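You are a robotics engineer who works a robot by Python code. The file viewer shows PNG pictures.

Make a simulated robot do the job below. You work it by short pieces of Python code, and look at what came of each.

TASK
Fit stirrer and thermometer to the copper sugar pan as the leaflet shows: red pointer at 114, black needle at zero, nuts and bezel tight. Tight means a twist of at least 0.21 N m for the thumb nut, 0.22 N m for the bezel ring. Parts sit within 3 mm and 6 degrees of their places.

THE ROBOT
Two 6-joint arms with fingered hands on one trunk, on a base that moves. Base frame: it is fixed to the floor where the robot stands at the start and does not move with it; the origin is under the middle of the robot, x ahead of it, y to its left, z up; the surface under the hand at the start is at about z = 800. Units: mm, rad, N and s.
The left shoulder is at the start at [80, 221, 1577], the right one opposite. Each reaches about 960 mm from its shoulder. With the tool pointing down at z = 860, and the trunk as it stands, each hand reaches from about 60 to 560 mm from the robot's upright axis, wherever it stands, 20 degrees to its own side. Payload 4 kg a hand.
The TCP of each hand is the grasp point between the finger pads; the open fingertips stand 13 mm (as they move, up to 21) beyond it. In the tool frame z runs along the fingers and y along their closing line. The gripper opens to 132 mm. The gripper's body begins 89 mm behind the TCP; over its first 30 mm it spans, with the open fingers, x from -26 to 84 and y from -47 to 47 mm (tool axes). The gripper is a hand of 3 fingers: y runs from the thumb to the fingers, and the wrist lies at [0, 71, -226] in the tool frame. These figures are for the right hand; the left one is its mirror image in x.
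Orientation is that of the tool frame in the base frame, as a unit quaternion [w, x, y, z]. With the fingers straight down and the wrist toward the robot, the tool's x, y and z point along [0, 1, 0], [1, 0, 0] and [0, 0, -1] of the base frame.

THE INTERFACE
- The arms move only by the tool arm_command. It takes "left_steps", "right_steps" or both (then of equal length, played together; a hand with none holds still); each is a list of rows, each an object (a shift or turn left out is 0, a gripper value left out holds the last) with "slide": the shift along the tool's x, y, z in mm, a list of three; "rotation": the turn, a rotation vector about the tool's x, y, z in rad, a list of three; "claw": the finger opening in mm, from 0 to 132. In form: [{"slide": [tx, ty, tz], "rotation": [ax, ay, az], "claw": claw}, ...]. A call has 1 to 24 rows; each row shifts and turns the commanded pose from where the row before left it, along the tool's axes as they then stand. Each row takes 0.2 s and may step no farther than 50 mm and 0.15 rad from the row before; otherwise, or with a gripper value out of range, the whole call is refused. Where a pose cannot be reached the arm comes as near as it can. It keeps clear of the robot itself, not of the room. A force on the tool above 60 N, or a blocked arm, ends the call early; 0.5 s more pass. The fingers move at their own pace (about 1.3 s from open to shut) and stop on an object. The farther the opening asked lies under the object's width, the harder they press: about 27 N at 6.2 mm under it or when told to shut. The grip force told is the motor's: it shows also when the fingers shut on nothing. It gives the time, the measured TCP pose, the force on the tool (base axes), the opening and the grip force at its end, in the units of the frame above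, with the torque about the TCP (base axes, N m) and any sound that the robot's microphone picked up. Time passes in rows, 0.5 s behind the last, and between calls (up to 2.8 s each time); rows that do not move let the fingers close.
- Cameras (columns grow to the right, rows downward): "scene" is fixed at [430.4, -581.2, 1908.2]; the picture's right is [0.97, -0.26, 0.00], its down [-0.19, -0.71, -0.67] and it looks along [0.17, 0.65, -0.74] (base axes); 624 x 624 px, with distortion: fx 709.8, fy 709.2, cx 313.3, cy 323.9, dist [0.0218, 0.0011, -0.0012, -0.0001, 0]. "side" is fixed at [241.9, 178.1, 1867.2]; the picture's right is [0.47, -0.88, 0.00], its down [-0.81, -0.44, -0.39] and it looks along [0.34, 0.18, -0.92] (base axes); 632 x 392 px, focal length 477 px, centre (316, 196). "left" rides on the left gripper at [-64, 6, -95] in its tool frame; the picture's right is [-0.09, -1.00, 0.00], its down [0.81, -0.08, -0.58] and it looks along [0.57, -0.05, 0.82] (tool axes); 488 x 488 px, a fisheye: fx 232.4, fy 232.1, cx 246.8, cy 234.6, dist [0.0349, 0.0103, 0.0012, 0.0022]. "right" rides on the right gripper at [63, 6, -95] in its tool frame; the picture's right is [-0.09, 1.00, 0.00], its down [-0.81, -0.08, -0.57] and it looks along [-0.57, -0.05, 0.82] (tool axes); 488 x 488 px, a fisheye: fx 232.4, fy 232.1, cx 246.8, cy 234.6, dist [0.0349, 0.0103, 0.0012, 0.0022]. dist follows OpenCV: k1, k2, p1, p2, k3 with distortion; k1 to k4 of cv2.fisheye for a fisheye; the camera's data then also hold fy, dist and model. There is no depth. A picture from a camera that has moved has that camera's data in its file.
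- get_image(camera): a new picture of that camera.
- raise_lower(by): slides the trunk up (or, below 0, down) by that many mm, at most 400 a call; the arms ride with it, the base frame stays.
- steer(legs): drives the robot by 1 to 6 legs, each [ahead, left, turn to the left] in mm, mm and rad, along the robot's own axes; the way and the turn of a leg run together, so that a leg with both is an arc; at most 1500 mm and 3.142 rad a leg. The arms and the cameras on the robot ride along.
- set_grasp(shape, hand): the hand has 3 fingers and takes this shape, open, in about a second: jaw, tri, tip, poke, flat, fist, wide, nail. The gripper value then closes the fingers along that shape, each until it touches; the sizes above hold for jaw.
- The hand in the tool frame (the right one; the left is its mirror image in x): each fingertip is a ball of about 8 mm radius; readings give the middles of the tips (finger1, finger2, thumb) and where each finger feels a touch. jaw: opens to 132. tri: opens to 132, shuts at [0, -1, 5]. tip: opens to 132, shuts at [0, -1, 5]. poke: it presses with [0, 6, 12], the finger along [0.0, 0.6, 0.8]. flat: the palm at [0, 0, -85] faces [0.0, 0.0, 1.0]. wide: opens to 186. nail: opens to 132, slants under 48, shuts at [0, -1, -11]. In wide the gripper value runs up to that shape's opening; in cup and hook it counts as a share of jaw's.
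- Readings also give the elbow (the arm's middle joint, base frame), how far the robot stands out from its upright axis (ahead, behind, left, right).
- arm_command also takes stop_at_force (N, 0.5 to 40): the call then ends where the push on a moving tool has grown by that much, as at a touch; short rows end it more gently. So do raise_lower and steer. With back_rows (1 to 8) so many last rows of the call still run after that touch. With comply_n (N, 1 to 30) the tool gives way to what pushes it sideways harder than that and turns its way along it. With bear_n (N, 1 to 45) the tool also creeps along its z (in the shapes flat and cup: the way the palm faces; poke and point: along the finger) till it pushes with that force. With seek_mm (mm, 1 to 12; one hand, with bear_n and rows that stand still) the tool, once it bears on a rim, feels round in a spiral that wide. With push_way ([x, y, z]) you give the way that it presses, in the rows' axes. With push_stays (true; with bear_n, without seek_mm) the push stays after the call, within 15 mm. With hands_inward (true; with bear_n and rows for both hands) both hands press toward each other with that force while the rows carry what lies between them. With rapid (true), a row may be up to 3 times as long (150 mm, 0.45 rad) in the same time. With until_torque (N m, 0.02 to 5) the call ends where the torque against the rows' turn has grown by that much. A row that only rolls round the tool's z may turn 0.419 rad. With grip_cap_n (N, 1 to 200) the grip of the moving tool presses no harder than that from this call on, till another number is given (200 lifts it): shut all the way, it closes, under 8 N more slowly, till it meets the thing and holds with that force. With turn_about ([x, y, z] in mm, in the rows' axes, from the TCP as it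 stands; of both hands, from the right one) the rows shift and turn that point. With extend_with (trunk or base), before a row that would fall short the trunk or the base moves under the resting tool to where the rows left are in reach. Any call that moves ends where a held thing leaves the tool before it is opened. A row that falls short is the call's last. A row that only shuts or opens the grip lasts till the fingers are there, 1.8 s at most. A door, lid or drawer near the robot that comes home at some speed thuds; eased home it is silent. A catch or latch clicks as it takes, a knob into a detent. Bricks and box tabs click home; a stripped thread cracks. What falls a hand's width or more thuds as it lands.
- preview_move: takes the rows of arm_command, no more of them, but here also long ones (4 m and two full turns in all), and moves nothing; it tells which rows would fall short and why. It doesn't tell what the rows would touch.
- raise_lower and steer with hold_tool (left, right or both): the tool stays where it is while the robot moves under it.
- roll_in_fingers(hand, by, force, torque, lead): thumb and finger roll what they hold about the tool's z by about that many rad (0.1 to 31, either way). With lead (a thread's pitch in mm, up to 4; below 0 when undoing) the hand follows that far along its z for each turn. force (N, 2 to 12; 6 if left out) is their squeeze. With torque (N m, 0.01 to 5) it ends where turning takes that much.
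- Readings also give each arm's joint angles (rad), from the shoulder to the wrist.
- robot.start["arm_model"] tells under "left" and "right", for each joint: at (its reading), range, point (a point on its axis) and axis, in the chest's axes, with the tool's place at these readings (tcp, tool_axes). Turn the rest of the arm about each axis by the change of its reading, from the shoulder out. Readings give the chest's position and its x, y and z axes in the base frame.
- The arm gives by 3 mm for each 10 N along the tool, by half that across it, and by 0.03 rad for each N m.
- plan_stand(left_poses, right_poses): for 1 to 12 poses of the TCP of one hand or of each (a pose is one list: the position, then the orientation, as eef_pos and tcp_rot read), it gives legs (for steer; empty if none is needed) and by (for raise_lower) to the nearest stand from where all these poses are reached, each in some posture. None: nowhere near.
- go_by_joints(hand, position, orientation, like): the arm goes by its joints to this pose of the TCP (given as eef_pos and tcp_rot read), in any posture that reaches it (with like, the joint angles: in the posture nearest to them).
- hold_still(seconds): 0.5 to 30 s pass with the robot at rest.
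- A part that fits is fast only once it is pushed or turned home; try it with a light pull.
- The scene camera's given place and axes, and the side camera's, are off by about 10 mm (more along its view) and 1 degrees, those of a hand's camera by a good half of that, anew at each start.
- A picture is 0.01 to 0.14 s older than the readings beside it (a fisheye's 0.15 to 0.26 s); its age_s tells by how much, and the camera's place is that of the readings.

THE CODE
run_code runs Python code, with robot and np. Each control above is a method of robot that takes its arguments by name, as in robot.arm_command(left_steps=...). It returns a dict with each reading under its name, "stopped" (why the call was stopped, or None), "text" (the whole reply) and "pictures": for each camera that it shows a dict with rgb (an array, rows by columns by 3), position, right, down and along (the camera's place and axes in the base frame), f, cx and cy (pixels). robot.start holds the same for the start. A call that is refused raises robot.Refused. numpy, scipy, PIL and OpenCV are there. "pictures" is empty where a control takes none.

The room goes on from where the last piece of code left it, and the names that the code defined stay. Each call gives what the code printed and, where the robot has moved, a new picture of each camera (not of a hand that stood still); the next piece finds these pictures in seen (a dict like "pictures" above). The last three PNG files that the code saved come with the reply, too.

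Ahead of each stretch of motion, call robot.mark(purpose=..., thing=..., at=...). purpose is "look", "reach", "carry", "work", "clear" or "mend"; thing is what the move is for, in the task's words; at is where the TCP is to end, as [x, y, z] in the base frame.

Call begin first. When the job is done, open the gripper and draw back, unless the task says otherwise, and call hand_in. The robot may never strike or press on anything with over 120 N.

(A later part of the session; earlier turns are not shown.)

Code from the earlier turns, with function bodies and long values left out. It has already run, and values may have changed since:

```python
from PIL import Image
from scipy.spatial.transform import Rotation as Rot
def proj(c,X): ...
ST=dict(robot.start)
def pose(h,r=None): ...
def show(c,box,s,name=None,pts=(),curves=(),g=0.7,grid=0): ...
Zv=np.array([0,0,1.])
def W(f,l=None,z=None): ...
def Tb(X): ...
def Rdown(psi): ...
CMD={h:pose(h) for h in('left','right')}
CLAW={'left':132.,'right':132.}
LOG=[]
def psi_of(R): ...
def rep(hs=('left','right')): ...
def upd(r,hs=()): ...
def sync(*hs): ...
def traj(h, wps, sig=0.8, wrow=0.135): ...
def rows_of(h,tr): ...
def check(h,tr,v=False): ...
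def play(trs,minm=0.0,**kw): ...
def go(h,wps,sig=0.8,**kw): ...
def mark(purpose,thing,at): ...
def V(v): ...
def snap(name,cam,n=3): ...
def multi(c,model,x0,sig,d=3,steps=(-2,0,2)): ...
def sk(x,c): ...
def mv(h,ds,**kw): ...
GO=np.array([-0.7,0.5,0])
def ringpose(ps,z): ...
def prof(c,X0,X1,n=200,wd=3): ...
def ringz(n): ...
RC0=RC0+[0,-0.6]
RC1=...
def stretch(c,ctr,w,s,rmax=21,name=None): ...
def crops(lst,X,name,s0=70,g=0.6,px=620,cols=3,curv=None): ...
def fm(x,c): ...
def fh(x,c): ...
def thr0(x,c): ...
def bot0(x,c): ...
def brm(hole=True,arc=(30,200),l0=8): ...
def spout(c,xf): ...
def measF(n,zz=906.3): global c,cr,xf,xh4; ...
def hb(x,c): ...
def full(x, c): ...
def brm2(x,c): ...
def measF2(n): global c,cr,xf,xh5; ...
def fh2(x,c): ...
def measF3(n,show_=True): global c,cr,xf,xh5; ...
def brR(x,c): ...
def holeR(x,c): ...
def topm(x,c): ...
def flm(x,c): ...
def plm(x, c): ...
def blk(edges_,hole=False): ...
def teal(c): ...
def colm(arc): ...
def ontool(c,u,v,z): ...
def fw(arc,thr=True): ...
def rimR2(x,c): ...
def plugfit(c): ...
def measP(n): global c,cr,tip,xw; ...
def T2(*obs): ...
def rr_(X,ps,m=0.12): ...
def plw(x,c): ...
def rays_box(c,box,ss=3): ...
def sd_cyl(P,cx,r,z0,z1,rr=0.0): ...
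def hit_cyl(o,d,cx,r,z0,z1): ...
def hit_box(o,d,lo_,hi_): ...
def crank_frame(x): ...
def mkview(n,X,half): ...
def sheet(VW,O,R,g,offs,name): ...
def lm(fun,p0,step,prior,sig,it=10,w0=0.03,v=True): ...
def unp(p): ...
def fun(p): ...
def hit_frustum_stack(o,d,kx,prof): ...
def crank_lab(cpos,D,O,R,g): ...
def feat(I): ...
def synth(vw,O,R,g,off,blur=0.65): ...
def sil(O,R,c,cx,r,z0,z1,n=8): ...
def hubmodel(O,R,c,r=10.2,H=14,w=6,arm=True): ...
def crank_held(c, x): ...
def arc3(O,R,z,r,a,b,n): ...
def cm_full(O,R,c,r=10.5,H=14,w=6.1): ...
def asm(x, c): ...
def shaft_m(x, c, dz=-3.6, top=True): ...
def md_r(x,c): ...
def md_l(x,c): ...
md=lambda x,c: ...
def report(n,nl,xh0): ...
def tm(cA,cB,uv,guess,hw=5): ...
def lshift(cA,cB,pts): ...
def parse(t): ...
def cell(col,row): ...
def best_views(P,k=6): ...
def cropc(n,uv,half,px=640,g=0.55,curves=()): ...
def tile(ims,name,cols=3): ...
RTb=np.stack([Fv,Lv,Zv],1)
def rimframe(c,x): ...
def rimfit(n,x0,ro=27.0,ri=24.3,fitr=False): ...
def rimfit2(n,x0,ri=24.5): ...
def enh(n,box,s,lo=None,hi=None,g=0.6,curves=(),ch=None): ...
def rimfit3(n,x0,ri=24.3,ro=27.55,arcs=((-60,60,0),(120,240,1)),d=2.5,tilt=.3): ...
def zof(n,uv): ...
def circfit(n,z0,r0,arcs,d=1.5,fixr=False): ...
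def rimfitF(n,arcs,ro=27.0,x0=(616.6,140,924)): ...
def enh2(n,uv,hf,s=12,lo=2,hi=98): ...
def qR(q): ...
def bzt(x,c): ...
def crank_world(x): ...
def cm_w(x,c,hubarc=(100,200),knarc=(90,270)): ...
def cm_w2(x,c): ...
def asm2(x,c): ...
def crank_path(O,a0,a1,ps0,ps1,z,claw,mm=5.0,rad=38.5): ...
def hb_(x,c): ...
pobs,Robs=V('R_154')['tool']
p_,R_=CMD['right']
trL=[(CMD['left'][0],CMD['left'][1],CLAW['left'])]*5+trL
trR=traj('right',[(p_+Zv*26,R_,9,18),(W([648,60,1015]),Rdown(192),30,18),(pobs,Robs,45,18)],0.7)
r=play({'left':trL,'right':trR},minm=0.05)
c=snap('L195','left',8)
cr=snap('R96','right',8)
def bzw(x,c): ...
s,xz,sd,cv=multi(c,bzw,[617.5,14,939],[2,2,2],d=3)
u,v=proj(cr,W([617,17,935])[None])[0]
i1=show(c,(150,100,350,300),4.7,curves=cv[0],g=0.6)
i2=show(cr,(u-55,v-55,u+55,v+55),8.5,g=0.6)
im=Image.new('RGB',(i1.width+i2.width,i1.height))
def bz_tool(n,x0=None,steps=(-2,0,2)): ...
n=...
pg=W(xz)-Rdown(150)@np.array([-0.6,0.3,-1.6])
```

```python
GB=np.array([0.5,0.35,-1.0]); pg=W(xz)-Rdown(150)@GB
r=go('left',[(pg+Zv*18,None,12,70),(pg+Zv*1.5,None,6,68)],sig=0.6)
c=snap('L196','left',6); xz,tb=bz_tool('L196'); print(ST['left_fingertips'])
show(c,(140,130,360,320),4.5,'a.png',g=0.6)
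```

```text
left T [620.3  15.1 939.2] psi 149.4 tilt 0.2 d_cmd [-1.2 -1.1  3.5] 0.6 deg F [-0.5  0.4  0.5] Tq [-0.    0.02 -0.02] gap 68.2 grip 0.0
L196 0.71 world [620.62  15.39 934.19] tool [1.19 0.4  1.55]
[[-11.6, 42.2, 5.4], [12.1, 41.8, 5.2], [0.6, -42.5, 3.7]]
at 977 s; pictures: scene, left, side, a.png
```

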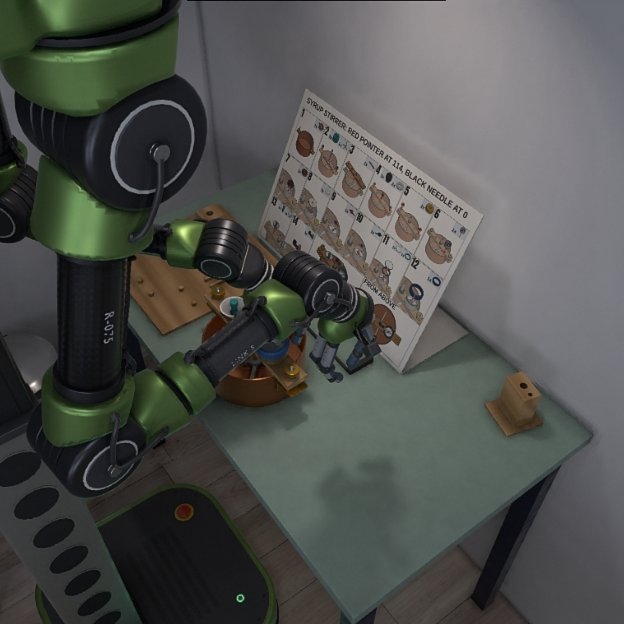

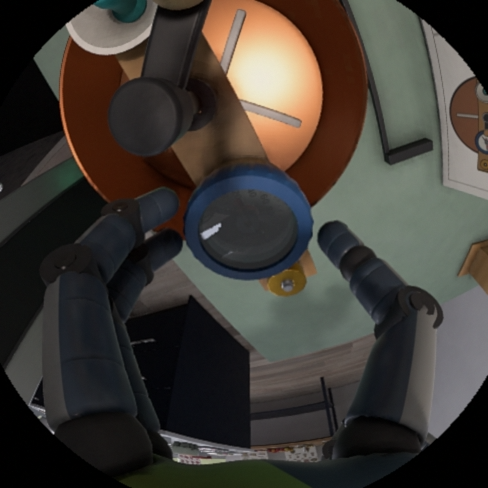

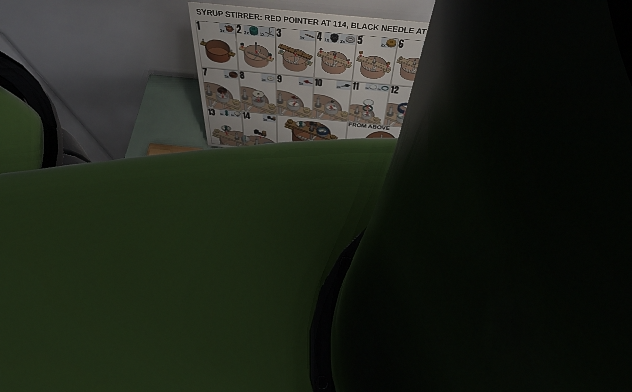

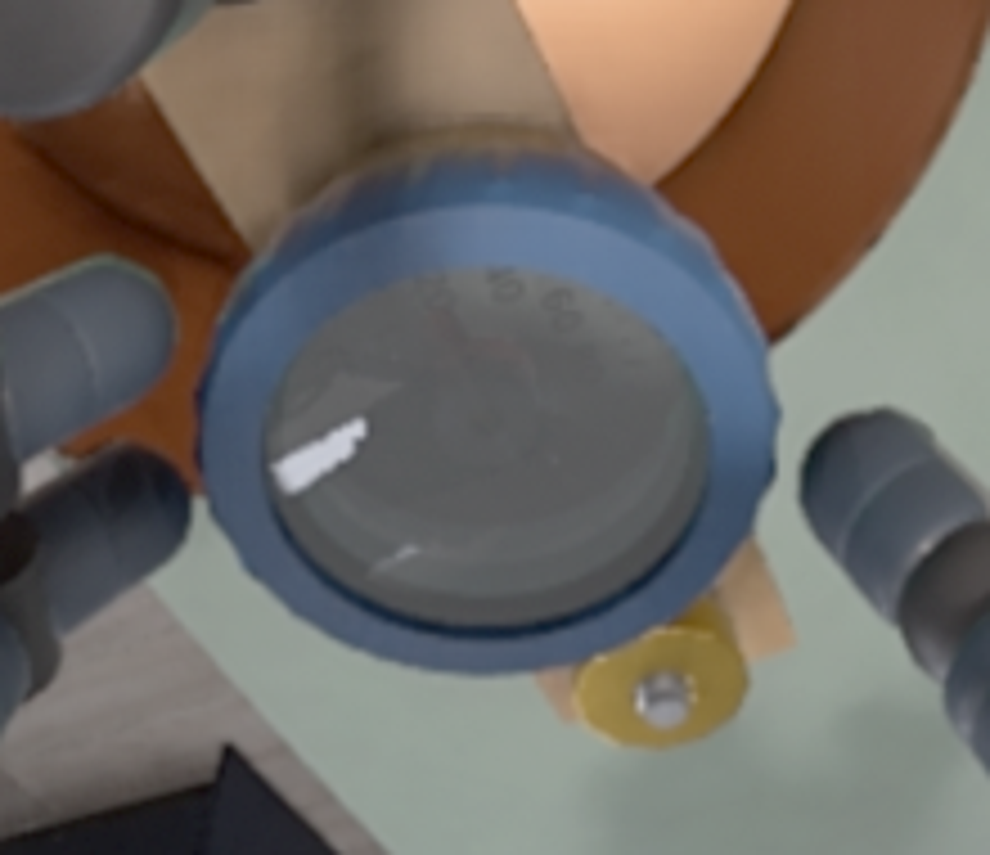

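```python
p_,R_=CMD['left']; p1=p_+R_@np.array([0.5,0,2.5])
r=upd(robot.arm_command(left_steps=rows_of('left',[(p1,R_,68)])+[{'claw':0},{},{'slide':[0,0,1.2]}],grip_cap_n=15)); CMD['left']=(p1-Zv*1.2,R_); CLAW['left']=0; rep(('left',)); print(r.get('left_touch'))
dRC=RC0-RC1; RC1=Tb(p1+R_@GO)[:2]; RC0=RC1+dRC; zb=CMD['left'][0][2]; print(RC1,RC0,zb)
ps=150
for k in range(5):
    tr=[(*ringpose(ps+2.5*(i+1),zb),0) for i in range(2)]; ps+=5
    r=upd(robot.arm_command(left_steps=rows_of('left',tr))); CMD['left']=tr[-1][:2]
    T=r['left_wrist_torque'][2]; print('psi %.1f Tz %.2f'%(psi_of(pose('left')[1]),T),Tb(r['left_wrist_force']).round(1),r['left_grip_force'],r.get('heard'))
    if r['stopped'] or abs(T)>0.45 or (k>0 and abs(T)<0.1): break
c=snap('L197','left',4); cr=snap('R97','right',6)
u,v=proj(cr,W([617,17,935])[None])[0]
i1=show(c,(140,130,360,320),4.5,g=0.6); i2=show(cr,(u-60,v-60,u+60,v+60),7,g=0.6)
im=Image.new('RGB',(i1.width+i2.width,i1.height)); im.paste(i1,(0,0)); im.paste(i2,(i1.width,0)); im.save('a.png')
```

```text
left T [618.5  14.4 936.8] psi 149.4 tilt 0.2 d_cmd [-2.8 -1.3  4.8] 0.6 deg F [-1.1 -0.5 -0.4] Tq [-0.04  0.04 -0.01] gap 55.3 grip 15.0
[[-10.2, 30.7, 4.7], [9.7, 30.9, 4.4], [-1.1, -29.7, 4.2]]
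[621.23  16.64] [621.57  18.01] 932.0384392038699
psi 154.4 Tz -0.06 [-2.4  0.3  0.5] 15.0 None
psi 158.8 Tz -0.28 [-4.4 -0.8  0.8] 14.9 None
psi 164.0 Tz -0.18 [-1.7  0.7  1. ] 14.9 None
psi 169.0 Tz -0.18 [-2.2 -0.2  1.3] 14.5 None
psi 174.4 Tz -0.13 [-1.2 -1.3  1.6] 14.6 None
at 983 s; pictures: scene, left, side, a.png
```

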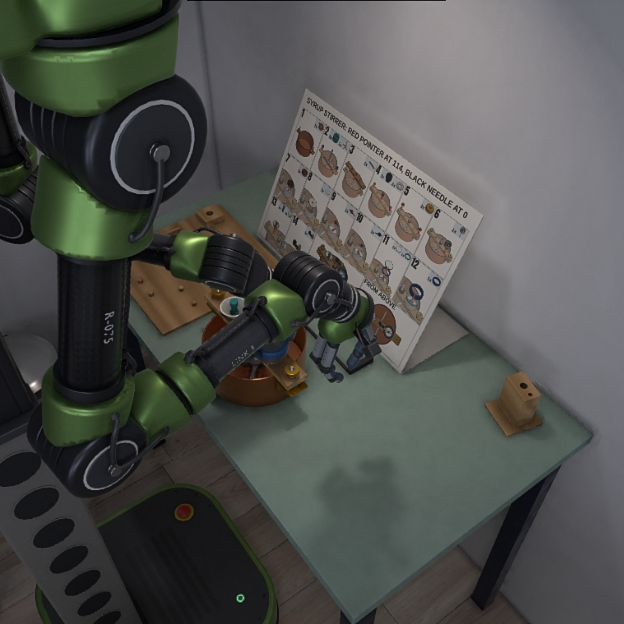

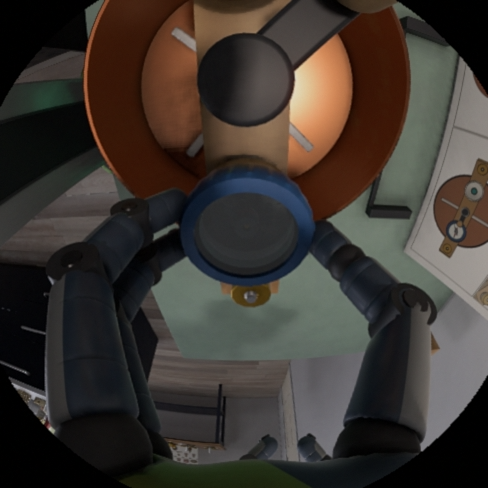

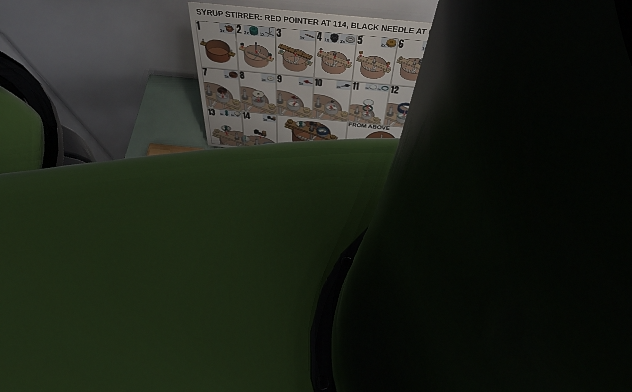

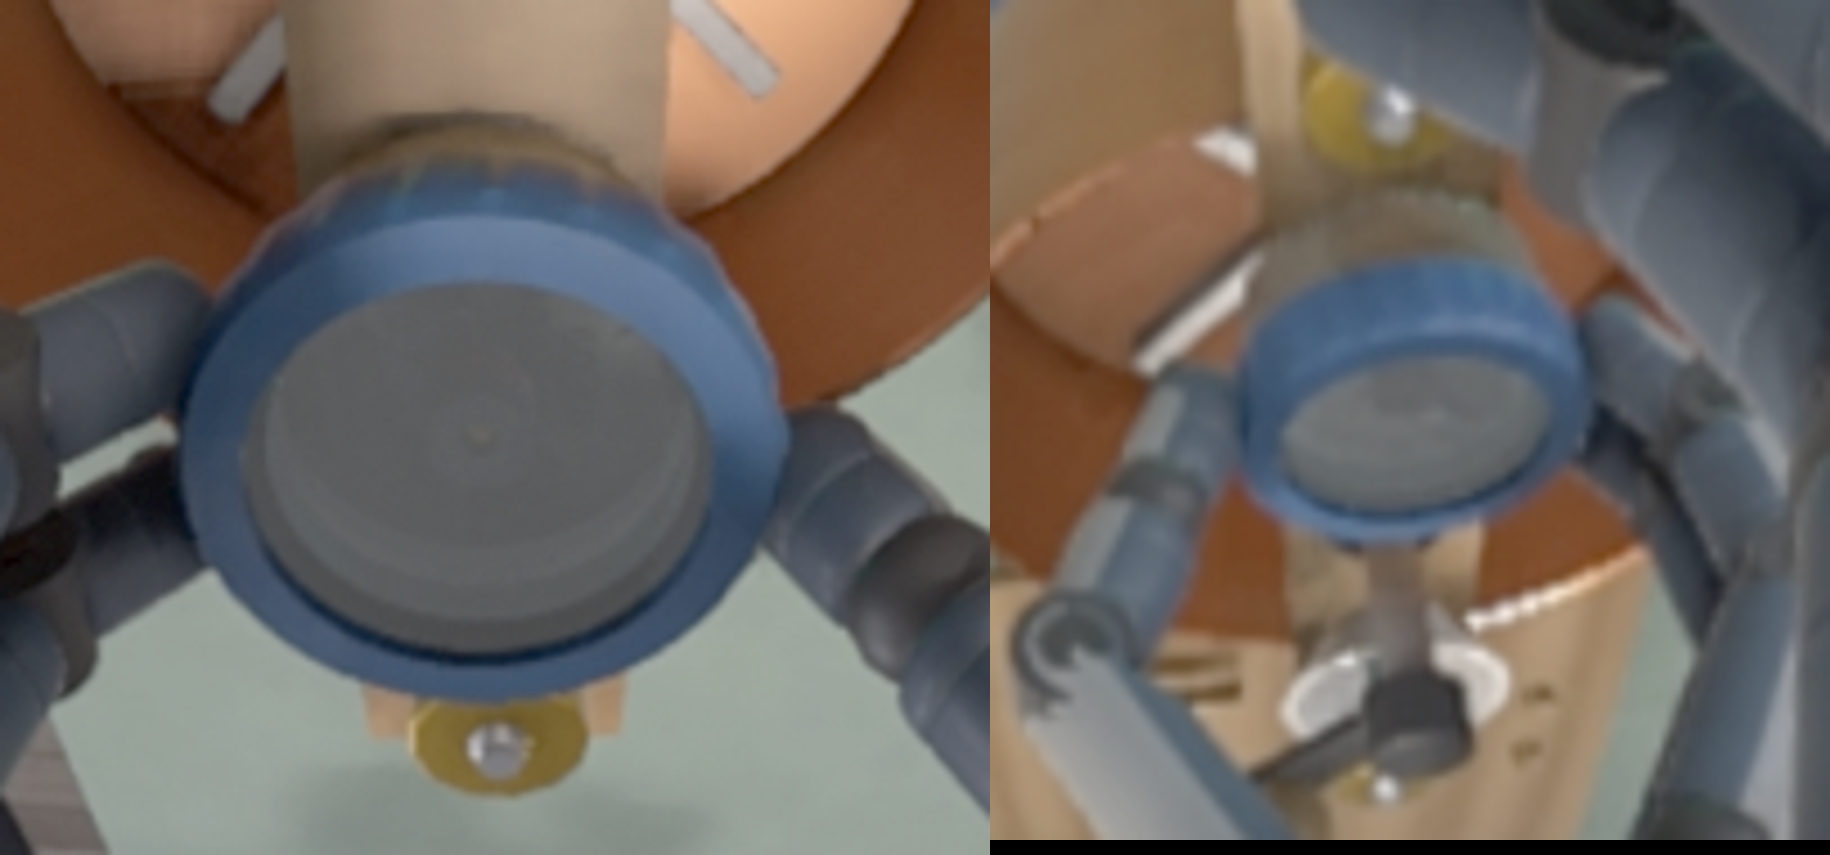

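```python
RC1=RC1+[-0.3,0]; RC0=RC0+[-0.3,0]
UN=[25.0]
def un_turn(ps0,ps1,z,push=2,tq=None):
    n=int(np.ceil(np.radians(ps1-ps0)/0.135)); tr=[(*ringpose(ps0+(ps1-ps0)*i/n,z),0) for i in range(1,n+1)]
    kw={'until_torque':tq} if tq else {}
    r=upd(robot.arm_command(left_steps=rows_of('left',tr),bear_n=push,**kw))
    ps=psi_of(pose('left')[1])%360 if r['stopped'] else ps1
    CMD['left']=ringpose(ps,pose('left')[0][2]); UN.append(ps-ps0); rep(('left',)); print('   ',r.get('left_touch'),r.get('heard'),'undone',round(sum(UN))); return r
def un_stroke(dz0=1.0,cap=8,ps0=150,ps1=237,opn=68,push=2,tq=0.12):
    h='left'; cur=psi_of(CMD[h][1])%360; back=np.radians(cur-ps0); z0=CMD[h][0][2]+dz0
    k=int(np.ceil(back/0.36)); w=np.array([0.6]+[1.]*(k-1)+[0.6]); w=w/w.sum()*back
    p1,R1=ringpose(ps0,z0); sl=[float(x) for x in (p1-CMD[h][0])@R1]
    r=upd(robot.arm_command(left_steps=[{'claw':opn}]+[{'rotation':[0,0,float(a)]} for a in w]+[{'slide':sl},{'claw':0},{}],grip_cap_n=cap)); CLAW[h]=0; CMD[h]=(p1,R1); rep((h,))
    if r['stopped']: sync(h); return r
    return un_turn(ps0,ps1,z0,push,tq)
def look_un(n):
    c=snap('L%d'%n,'left',4); cr=snap('R_%d'%n,'right',8); ringz('R_%d'%n); x_,t_=bz_tool('L%d'%n)
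    u,v=proj(cr,W([617,17,935])[None])[0]
    i1=show(c,(110,60,410,330),3.2,g=0.6); i2=show(cr,(u-65,v-50,u+55,v+72),7,g=0.6)
    im=Image.new('RGB',(i1.width+i2.width,i1.height)); im.paste(i1,(0,0)); im.paste(i2,(i1.width,0)); im.save('a.png'); return t_
r=un_turn(175,230,zb)
t_=look_un(198)
```

```text
left T [621.6  14.2 936.4] psi -130.4 tilt 0.4 d_cmd [-0.5 -3.7  0. ] 0.6 deg F [ 1.9 -5.   3.8] Tq [-0.06  0.01 -0.03] gap 49.3 grip 15.0
    [[-10.1, 32.1, 4.5], [10.7, 28.4, 5.7], [-1.1, -29.1, 3.1]] None undone 80
R_198 near lower edge 932.52  far top edge 940.69
L198 0.49 world [619.22  19.28 940.33] tool [-3.13  0.74 -3.93]
at 985 s; pictures: scene, left, side, a.png
```

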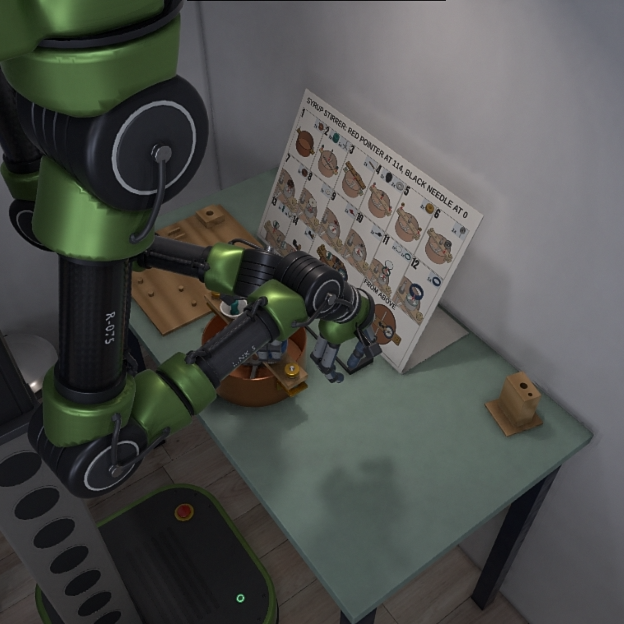

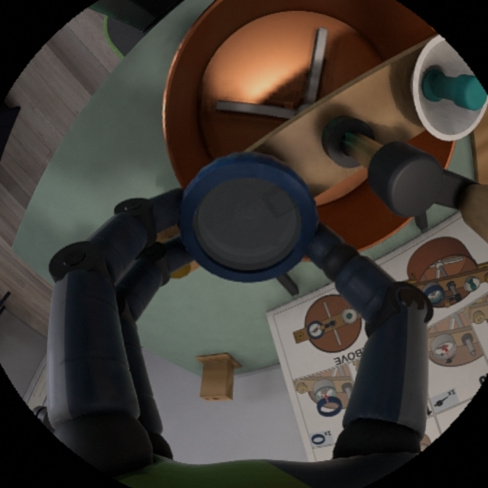

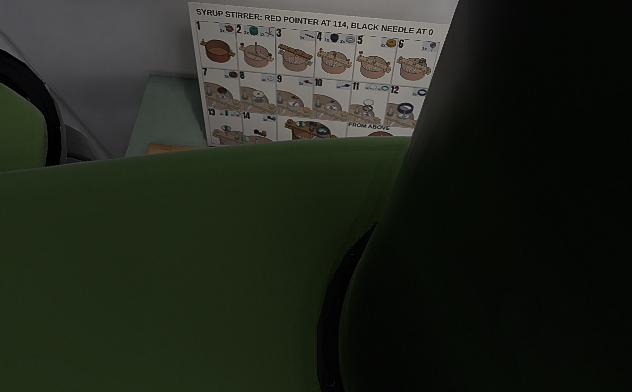

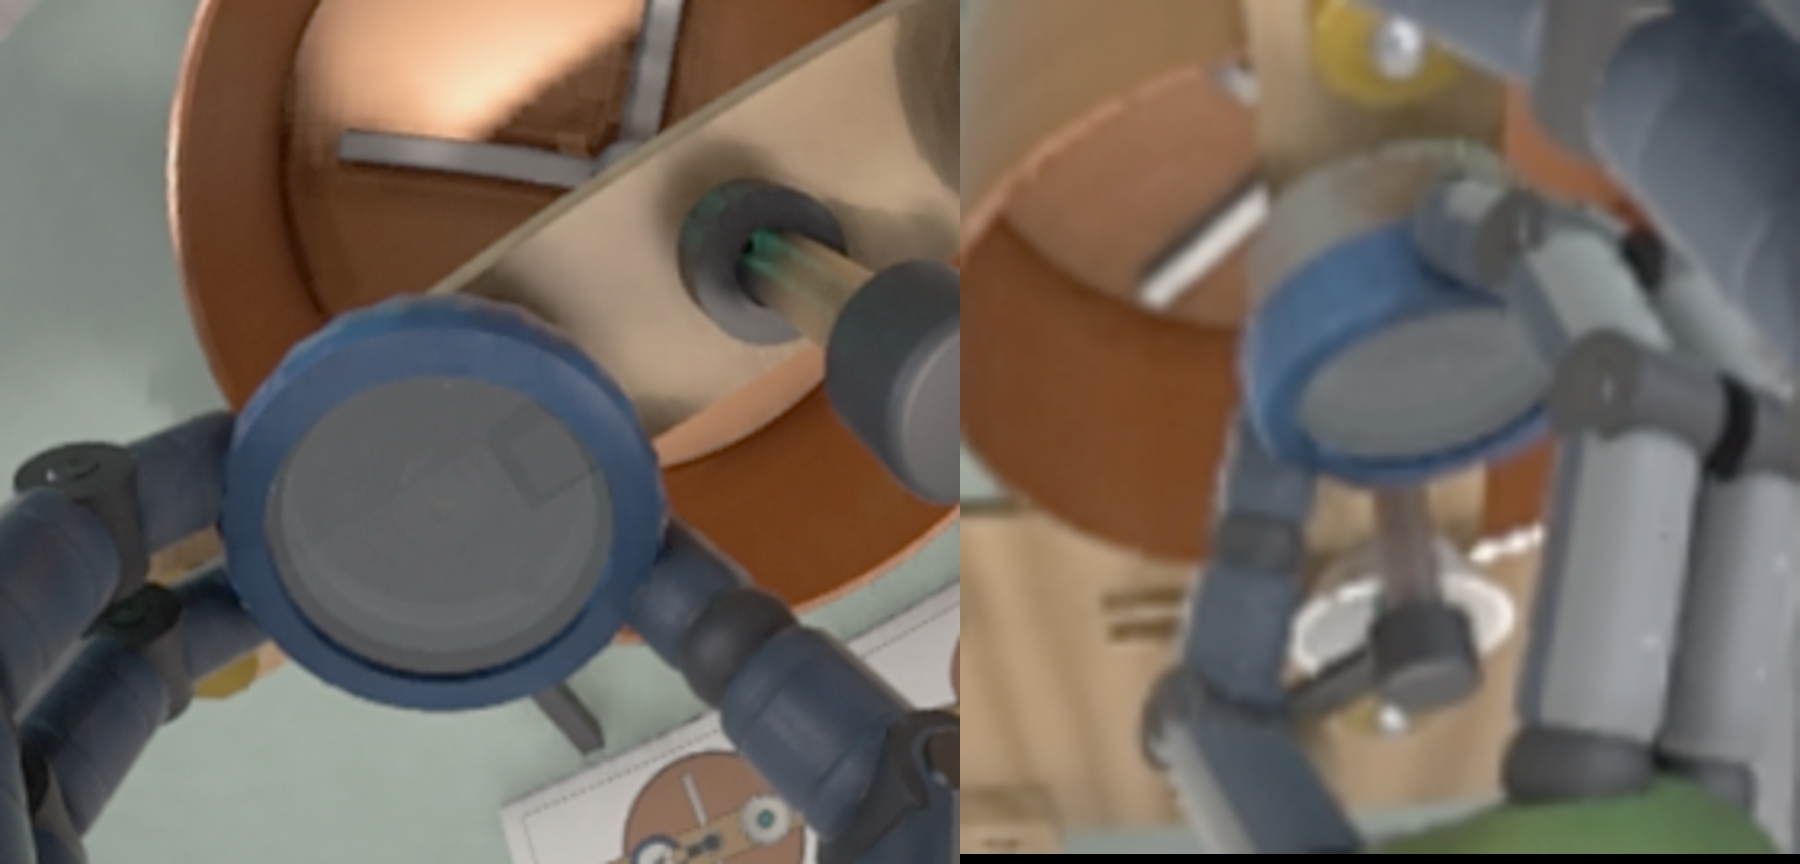

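```python
def bzt2(x,c):
    R=RTb@Rot.from_rotvec(np.radians([x[3],x[4],0])).as_matrix(); O=W(x[:3]); s,a,b=sil(O,R,c,0,31,0,1); return [arc3(O,R,0,24.25,a-85,a+85,34),arc3(O,R,0,24.25,a+105,a+255,28),arc3(O,R,-0.5,31.2,a+115,a+245,24)]
for n in ('L196','L197','L198'):
    c=V(n); pT,RT_=c['tool']; best=None
    for t0 in ((0,0),(4,0),(-4,0),(0,4),(0,-4),(4,4),(-4,-4),(4,-4),(-4,4)):
        r_=multi(c,bzt2,list(Tb(pT+RT_@np.array([0,0.5,-1.5])))+list(t0),[3,3,3,6,6],d=3.5,steps=(0,))
        if best is None or r_[0]>best[0]: best=r_
    s,x,sd,cv=best; R=RTb@Rot.from_rotvec(np.radians([x[3],x[4],0])).as_matrix(); print(n,round(s,2),x.round(2),'axis',Tb(R[:,2]).round(3),'tool',((W(x[:3])-pT)@RT_).round(2))
print(ST['left_fingertips'])
tile([enh(n,(255,255,335,335),8,g=0.7) for n in ('R96','R97','R_198')],'a.png')
```

```text
L196 0.76 [620.76  15.65 934.77   0.69  -0.32] axis [-0.01 -0.01  1.  ] tool [0.89 0.41 0.97]
L197 0.73 [620.34  16.3  936.23   0.35  -0.37] axis [-0.01 -0.01  1.  ] tool [ 0.12  1.42 -4.19]
L198 0.5 [619.06  19.58 939.47  -1.99  -2.08] axis [-0.04  0.04  1.  ] tool [-3.45  0.61 -3.07]
[[-12.2, 35.2, 5.2], [11.8, 30.4, 4.4], [-0.2, -32.3, 3.3]]
at 985 s; pictures: a.png
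```

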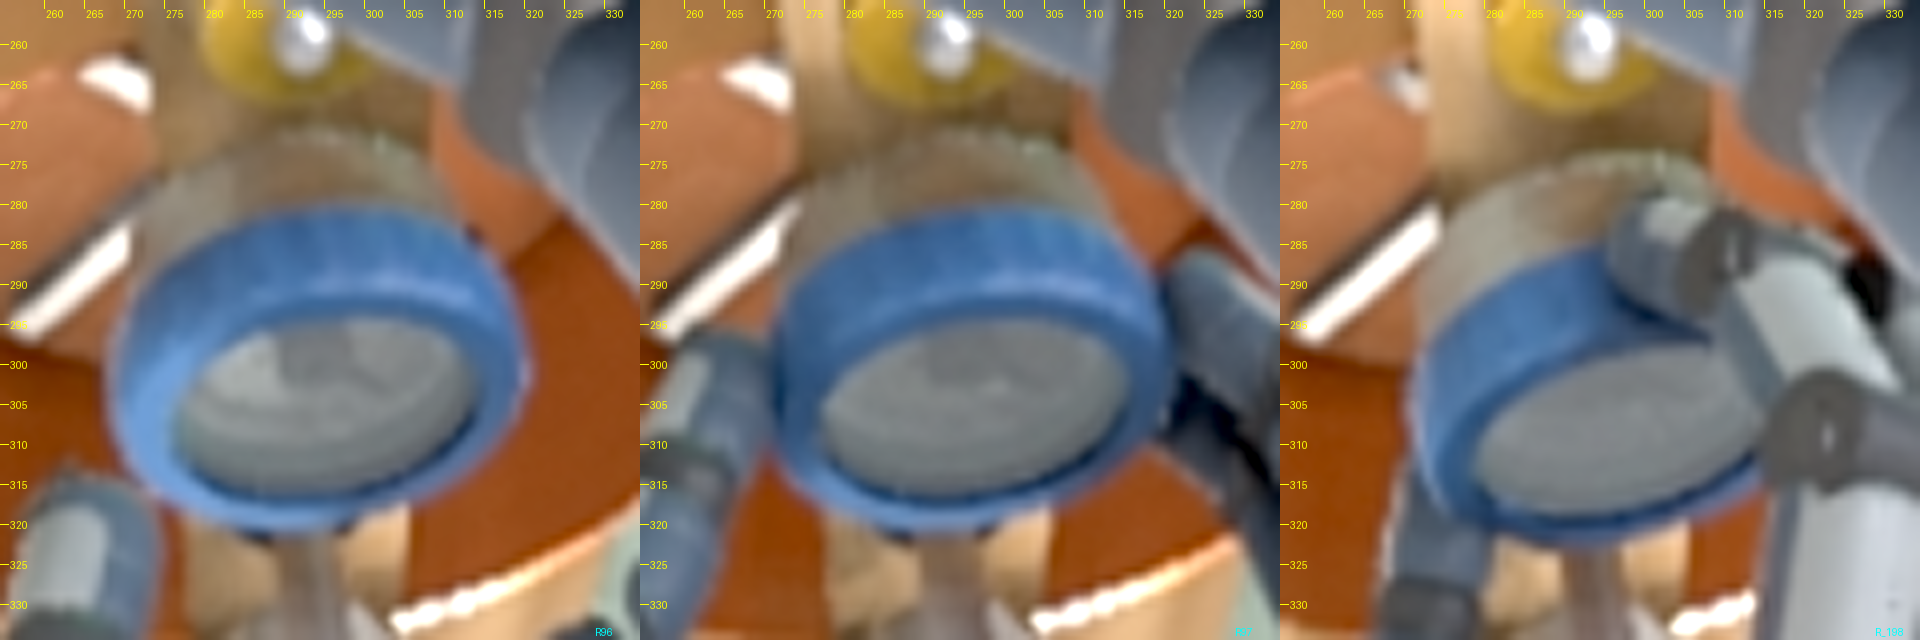

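```python
mv('left',[[0.3,-1.2,0],[0.3,-1.3,0]])
print(ST['left_fingertips'])
r=upd(robot.arm_command(left_steps=[{'claw':66},{}])); CLAW['left']=66; rep(('left',)); print(r.get('heard'),r.get('left_touch'))
c=snap('L199','left',16); cr=snap('R_199','right',8)
def bz_tilt(n):
    c=V(n); pT,RT_=c['tool']; best=None
    for t0 in ((0,0),(3,0),(-3,0),(0,3),(0,-3)):
        for dx in (-2,0,2):
            r_=multi(c,bzt2,list(Tb(pT+RT_@np.array([dx,0.5,-1.5])))+list(t0),[3,3,3,4,4],d=3.5,steps=(0,))
            if best is None or r_[0]>best[0]: best=r_
    s,x,sd,cv=best; print(n,round(s,2),x.round(2),'tool',((W(x[:3])-pT)@RT_).round(2)); return x
xz=bz_tilt('L199')
i1=stretch(c,(xz[0],xz[1],xz[2]-19),56,11); i2=enh('R_199',(255,255,335,335),8,g=0.7); i3=show(c,(150,130,350,330),3.2,g=0.6)
tile([i1.resize((640,640)),i2,i3],'a.png')
```

```text
left T [621.6  13.6 936.3] psi -130.4 tilt 0.1 d_cmd [-1.1 -1.7 -0.1] 0.4 deg F [ 1.5 -1.4  1.7] Tq [-0.01 -0.05 -0.03] gap 49.5 grip 15.0
[[-12.2, 35.2, 5.2], [11.8, 30.4, 4.4], [-0.2, -32.3, 3.3]]
left T [619.6  14.2 935.2] psi -130.5 tilt 0.1 d_cmd [-3.1 -1.1 -1.2] 0.5 deg F [-0.1 -0.3  0.3] Tq [-0.   -0.01 -0.01] gap 66.0 grip 0.0
None None
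L199 0.73 [621.96  17.24 940.94   0.69   0.18] tool [-1.79 -0.98 -4.54]
at 987 s; pictures: scene, left, side, a.png
```

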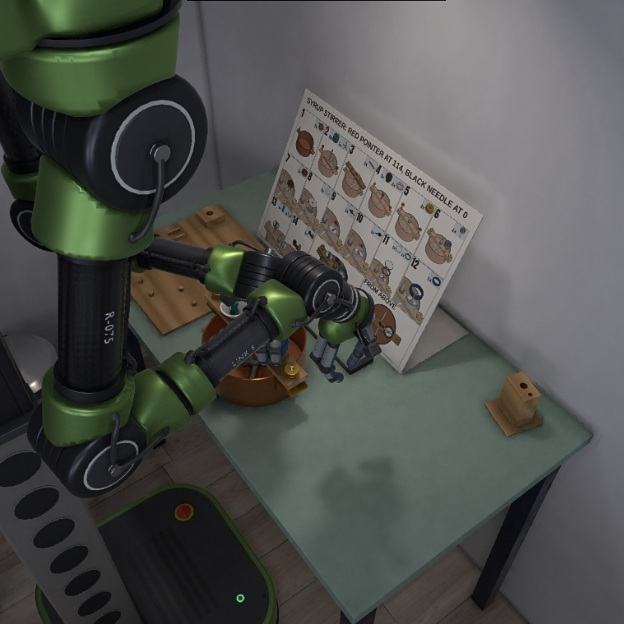

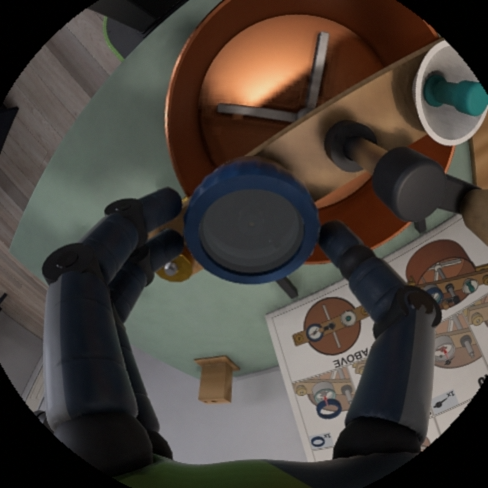

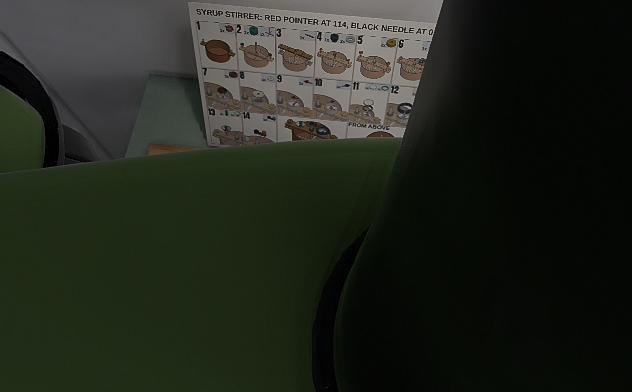

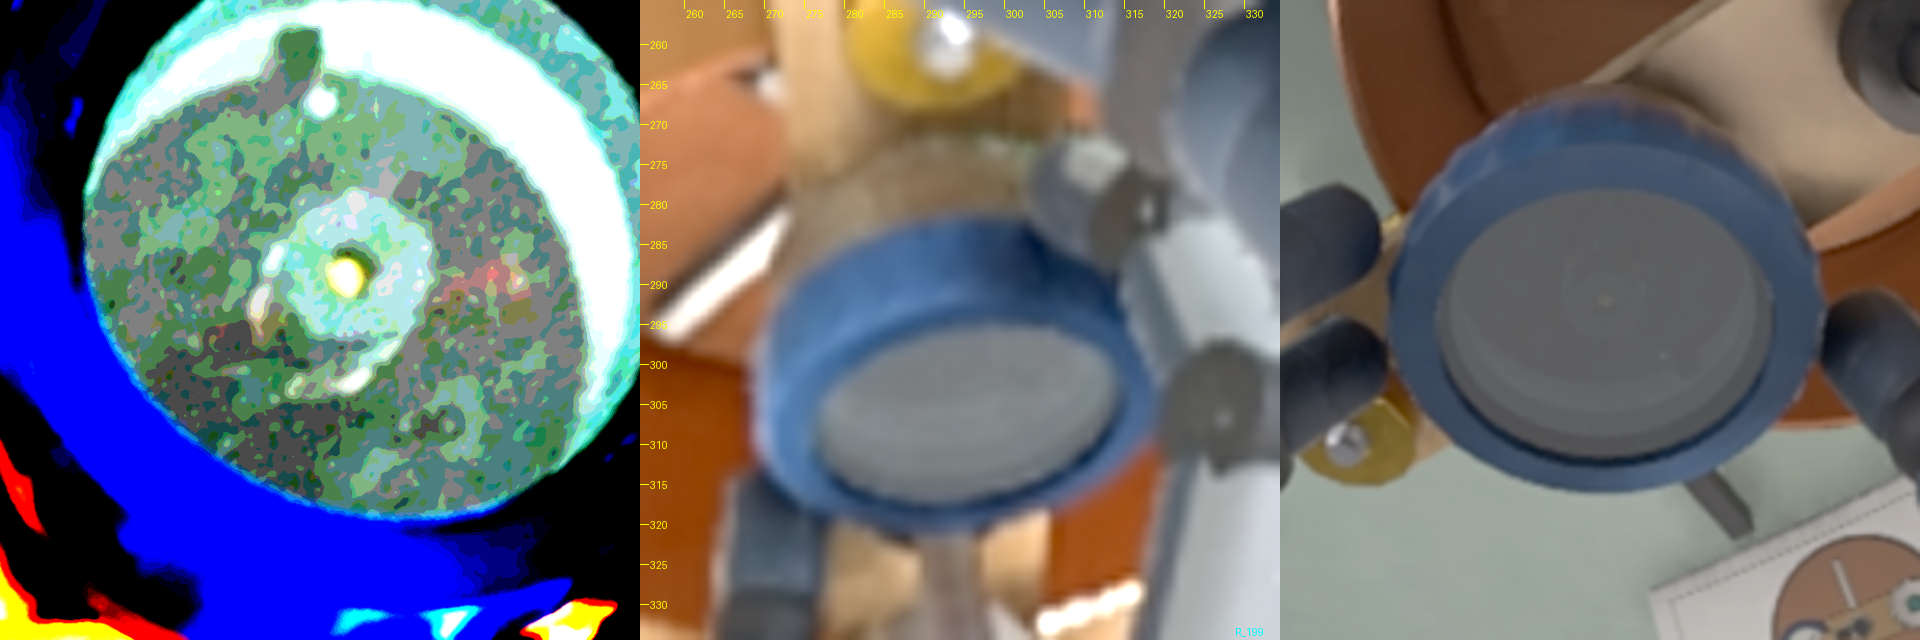

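```python
GB=np.array([0.2,0.35,-1.0])
R230=CMD['left'][1]; RC0=Tb(W(xz[:3])-R230@GB+R230@GO)[:2]; z0=xz[2]-1.0; print(RC0,RC1,z0)
def swing_back(z0,ps0=150,opn=68,first=False):
    h='left'; cur=psi_of(CMD[h][1])%360; back=np.radians(cur-ps0)
    k=int(np.ceil(abs(back)/0.36)); w=np.array([0.6]+[1.]*(k-1)+[0.6]); w=w/w.sum()*back
    p1,R1=ringpose(ps0,z0); sl=[float(x) for x in (p1-CMD[h][0])@R1]
    r=upd(robot.arm_command(left_steps=([{'claw':opn}] if first else [])+[{'rotation':[0,0,float(a)]} for a in w]+[{'slide':sl}])); CMD[h]=(p1,R1)
    if first: CLAW[h]=opn
    rep((h,)); return r
r=swing_back(z0)
c=snap('L200','left',8); xz=bz_tilt('L200')
```

```text
[621.18  17.7 ] [620.93  16.64] 939.9350458963339
left T [618.8  15.5 938.9] psi 149.2 tilt 0.4 d_cmd [-2.2 -0.3 -1. ] 0.9 deg F [-0.2 -0.2  0.2] Tq [-0.02 -0.06 -0.01] gap 65.7 grip 0.0
L200 0.72 [620.75  16.14 941.23   0.72  -0.41] tool [-0.18  0.41 -1.3 ]
at 989 s; pictures: scene, left, side
```

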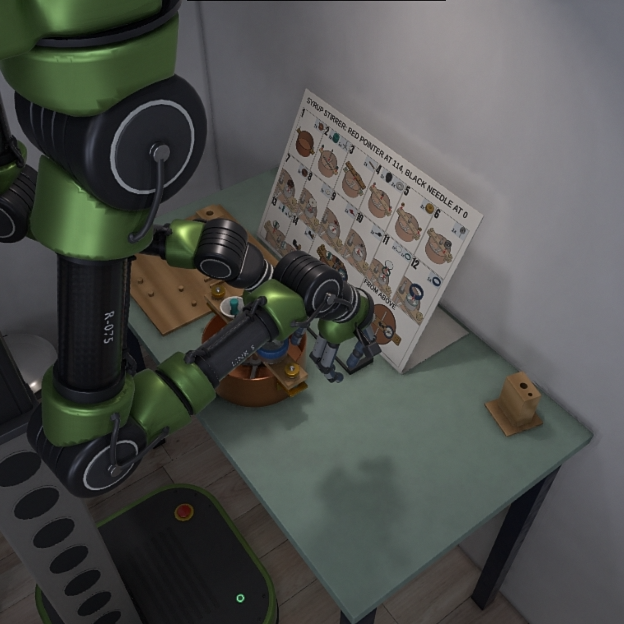

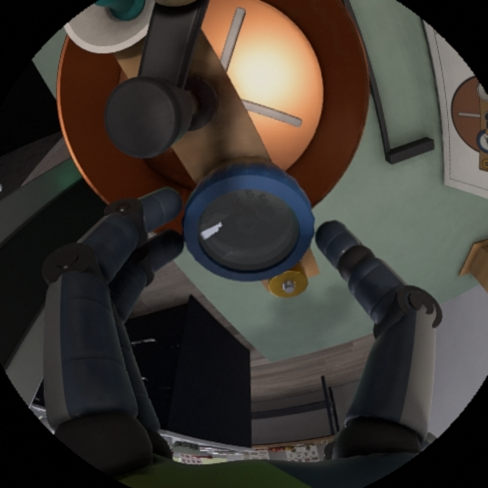

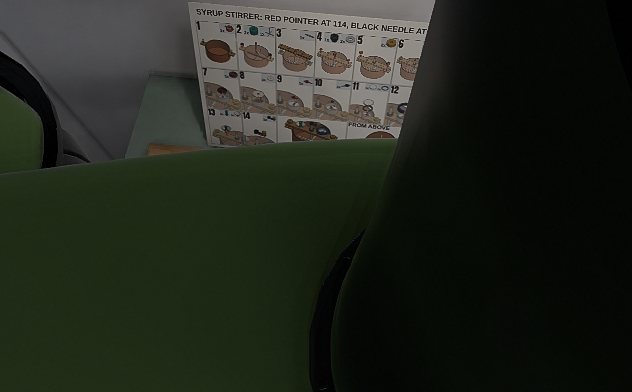

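```python
r=upd(robot.arm_command(left_steps=[{'claw':0},{}],grip_cap_n=7)); CLAW['left']=0; rep(('left',))
r=un_turn(150,235,CMD['left'][0][2],tq=0.12)
F=Tb(r['left_wrist_force']); print(ST['left_fingertips'])
if not r['stopped'] and np.hypot(*F[:2])<3:
    RC0=RC0+0.15*F[:2]
    r=un_stroke(cap=7,ps1=235,opn=66); print(ST['left_fingertips'])
t_=look_un(201); bz_tilt('L201')
```

```text
left T [618.8  15.5 938.6] psi 149.4 tilt 0.4 d_cmd [-2.2 -0.3 -1.3] 0.7 deg F [ 0.8 -0.5  0.3] Tq [-0.02  0.04  0.04] gap 55.9 grip 6.6
left T [618.3  16.8 938.8] psi -125.6 tilt 0.2 d_cmd [-3.7 -0.9  0. ] 0.6 deg F [-0.5  0.1  4.3] Tq [-0.    0.02 -0.03] gap 56.0 grip 6.9
    [[-9.1, 31.5, 5.2], [9.5, 30.6, 4.5], [-0.5, -30.1, 4.1]] None undone 165
[[-11.7, 37.0, 5.0], [12.1, 35.4, 4.7], [0.8, -35.6, 3.4]]
left T [618.3  15.7 937.6] psi 149.4 tilt 0.3 d_cmd [-2.7 -0.1 -2.2] 0.7 deg F [ 1.1  0.5 -0.6] Tq [-0.03 -0.02  0.  ] gap 56.4 grip 6.9
left T [619.2  17.2 937.8] psi -125.6 tilt 0.3 d_cmd [-2.7 -0.5  0. ] 0.6 deg F [-0.7 -0.5  1.3] Tq [ 0.01  0.01 -0.03] gap 56.4 grip 6.7
    [[-9.3, 31.0, 4.6], [10.1, 30.0, 4.3], [-0.1, -30.2, 4.0]] None undone 250
[[-11.7, 37.0, 5.0], [12.1, 35.4, 4.7], [0.1, -36.7, 3.7]]
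R_201 near lower edge 926.86  far top edge 939.11
L201 0.69 world [622.05  17.27 939.57] tool [ 0.32  0.3  -1.77]
L201 0.73 [621.76  17.38 940.11   0.68   0.37] tool [ 0.02  0.37 -2.31]
at 999 s; pictures: scene, left, side, a.png
```

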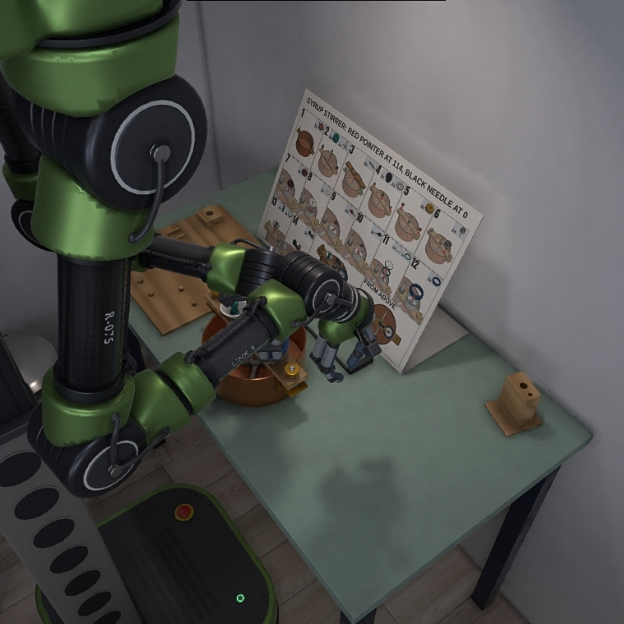

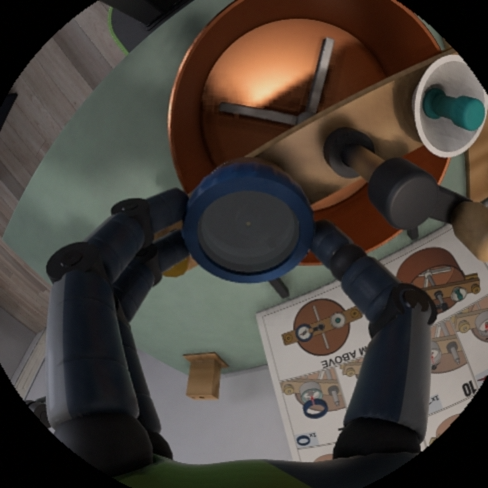

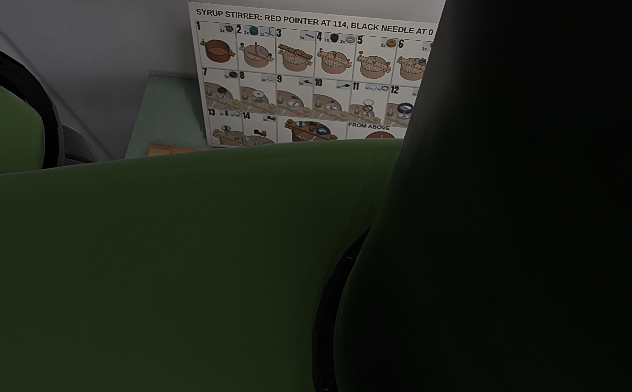

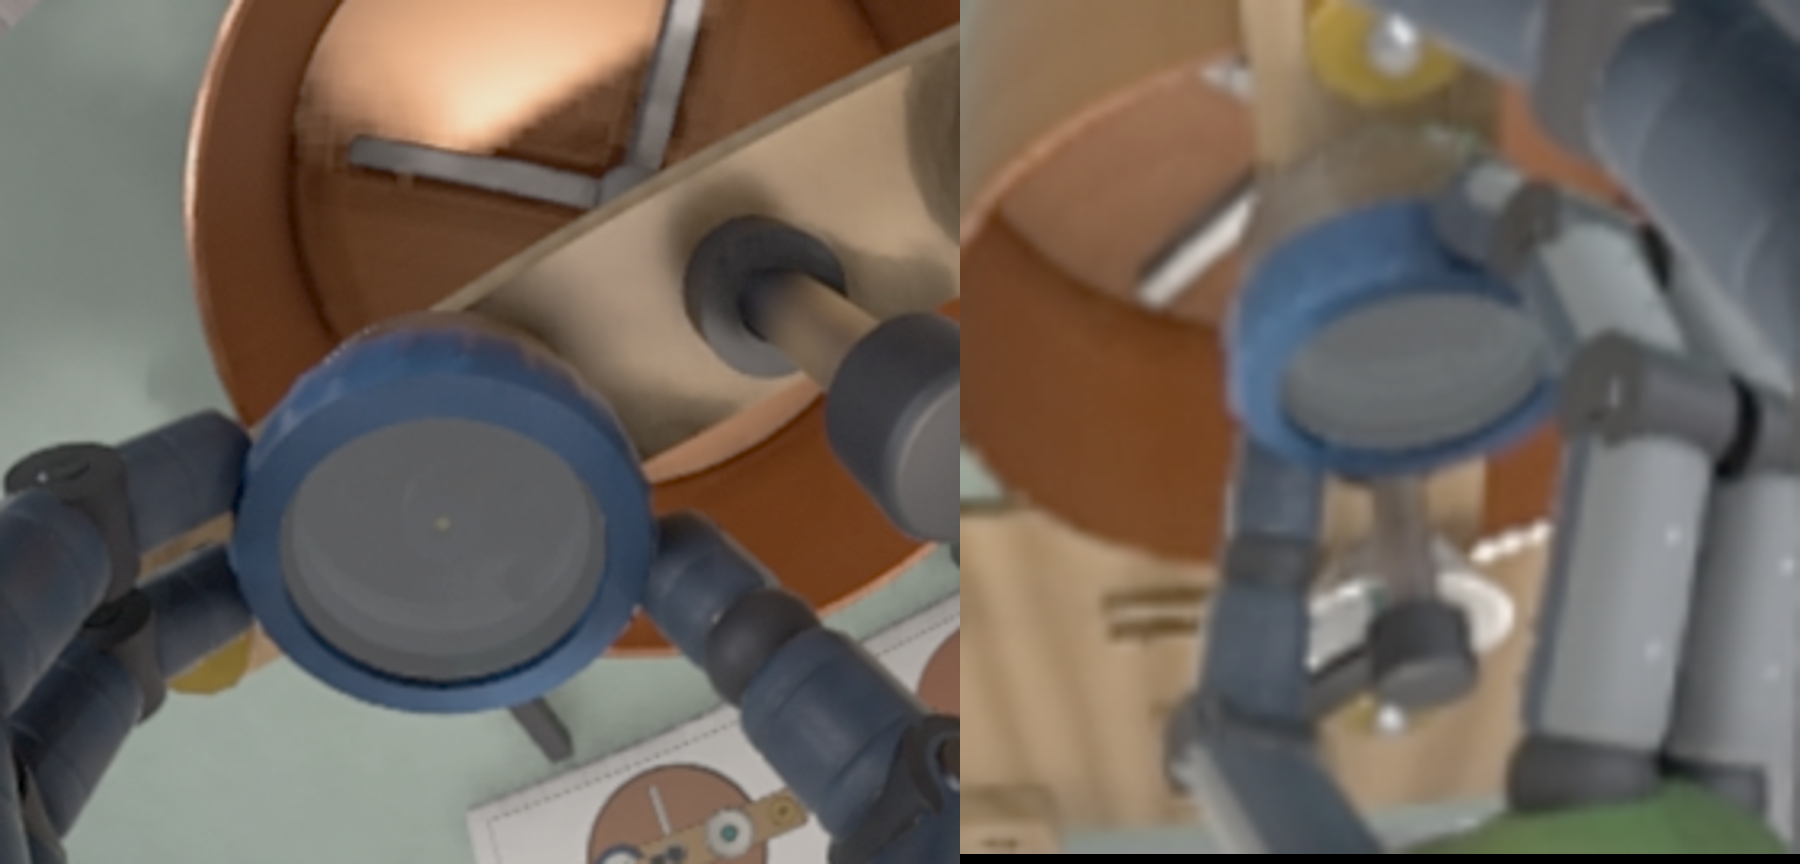

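```python
for k in range(5):
    r=un_stroke(dz0=1.5,cap=7,ps1=235,opn=66)
    F=Tb(r['left_wrist_force'])
    if r['stopped'] or np.hypot(*F[:2])>3.5 or r['left_finger_gap']<54: break
    RC0=RC0+0.12*F[:2]
t_=look_un(202); bz_tilt('L202')
```

```text
left T [618.4  15.7 939.6] psi 149.6 tilt 0.3 d_cmd [-2.6 -0.1  0.3] 0.5 deg F [ 0.2 -0.2 -0.2] Tq [ 0.03  0.03 -0.02] gap 56.2 grip 7.1
left T [619.3  16.4 939.7] psi -125.7 tilt 0.4 d_cmd [-2.6 -1.3  0. ] 0.8 deg F [ 2.2 -0.   2. ] Tq [ 0.01 -0.04 -0.03] gap 56.2 grip 7.5
    [[-10.9, 31.0, 5.3], [9.9, 29.6, 5.0], [-1.0, -31.0, 3.5]] None undone 335
left T [617.8  16.1 940.5] psi 149.7 tilt 0.3 d_cmd [-3.2  0.3 -0.7] 0.5 deg F [ 0.6 -0.3  0.1] Tq [-0.01 -0.02  0.01] gap 56.4 grip 7.1
left T [619.5  16.3 941. ] psi -125.7 tilt 0.3 d_cmd [-2.7 -1.4  0. ] 0.8 deg F [ 0.2 -1.2  3.6] Tq [ 0.01 -0.01 -0.05] gap 56.4 grip 6.7
    [[-9.6, 29.5, 5.2], [9.3, 31.7, 5.2], [1.4, -31.4, 4.1]] None undone 420
left T [618.3  14.9 939.9] psi 149.4 tilt 0.0 d_cmd [-2.7 -0.9 -2.6] 0.6 deg F [ 0.5 -0.3 -0.8] Tq [ 0.01 -0.01 -0.01] gap 56.0 grip 6.9
left T [619.2  16.  940.8] psi -125.7 tilt 0.3 d_cmd [-3.  -1.5  0. ] 0.7 deg F [1.5 0.3 2.5] Tq [ 0.01 -0.   -0.07] gap 55.8 grip 7.2
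    [[-8.5, 29.8, 5.6], [8.6, 29.2, 4.9], [0.1, -31.3, 3.9]] None undone 505
left T [617.7  15.  939.6] psi 149.7 tilt 0.4 d_cmd [-3.3 -0.8 -2.7] 0.5 deg F [ 0.4 -0.1 -0.5] Tq [-0.01 -0.04  0.01] gap 55.8 grip 7.2
left T [619.4  16.1 939.3] psi -125.4 tilt 0.2 d_cmd [-3.  -1.5  0. ] 0.5 deg F [ 2.8 -2.2  2. ] Tq [-0.   -0.03 -0.06] gap 56.0 grip 7.1
    [[-9.8, 31.3, 5.0], [10.0, 28.6, 4.9], [-0.9, -30.0, 4.0]] None undone 590
R_202 near lower edge 928.56  far top edge 940.81
L202 0.7 world [621.65  18.41 941.06] tool [-1.09 -0.24 -1.76]
L202 0.77 [621.59  18.45 941.22   0.65  -0.19] tool [-1.16 -0.23 -1.92]
at 1025 s; pictures: scene, side, a.png
```

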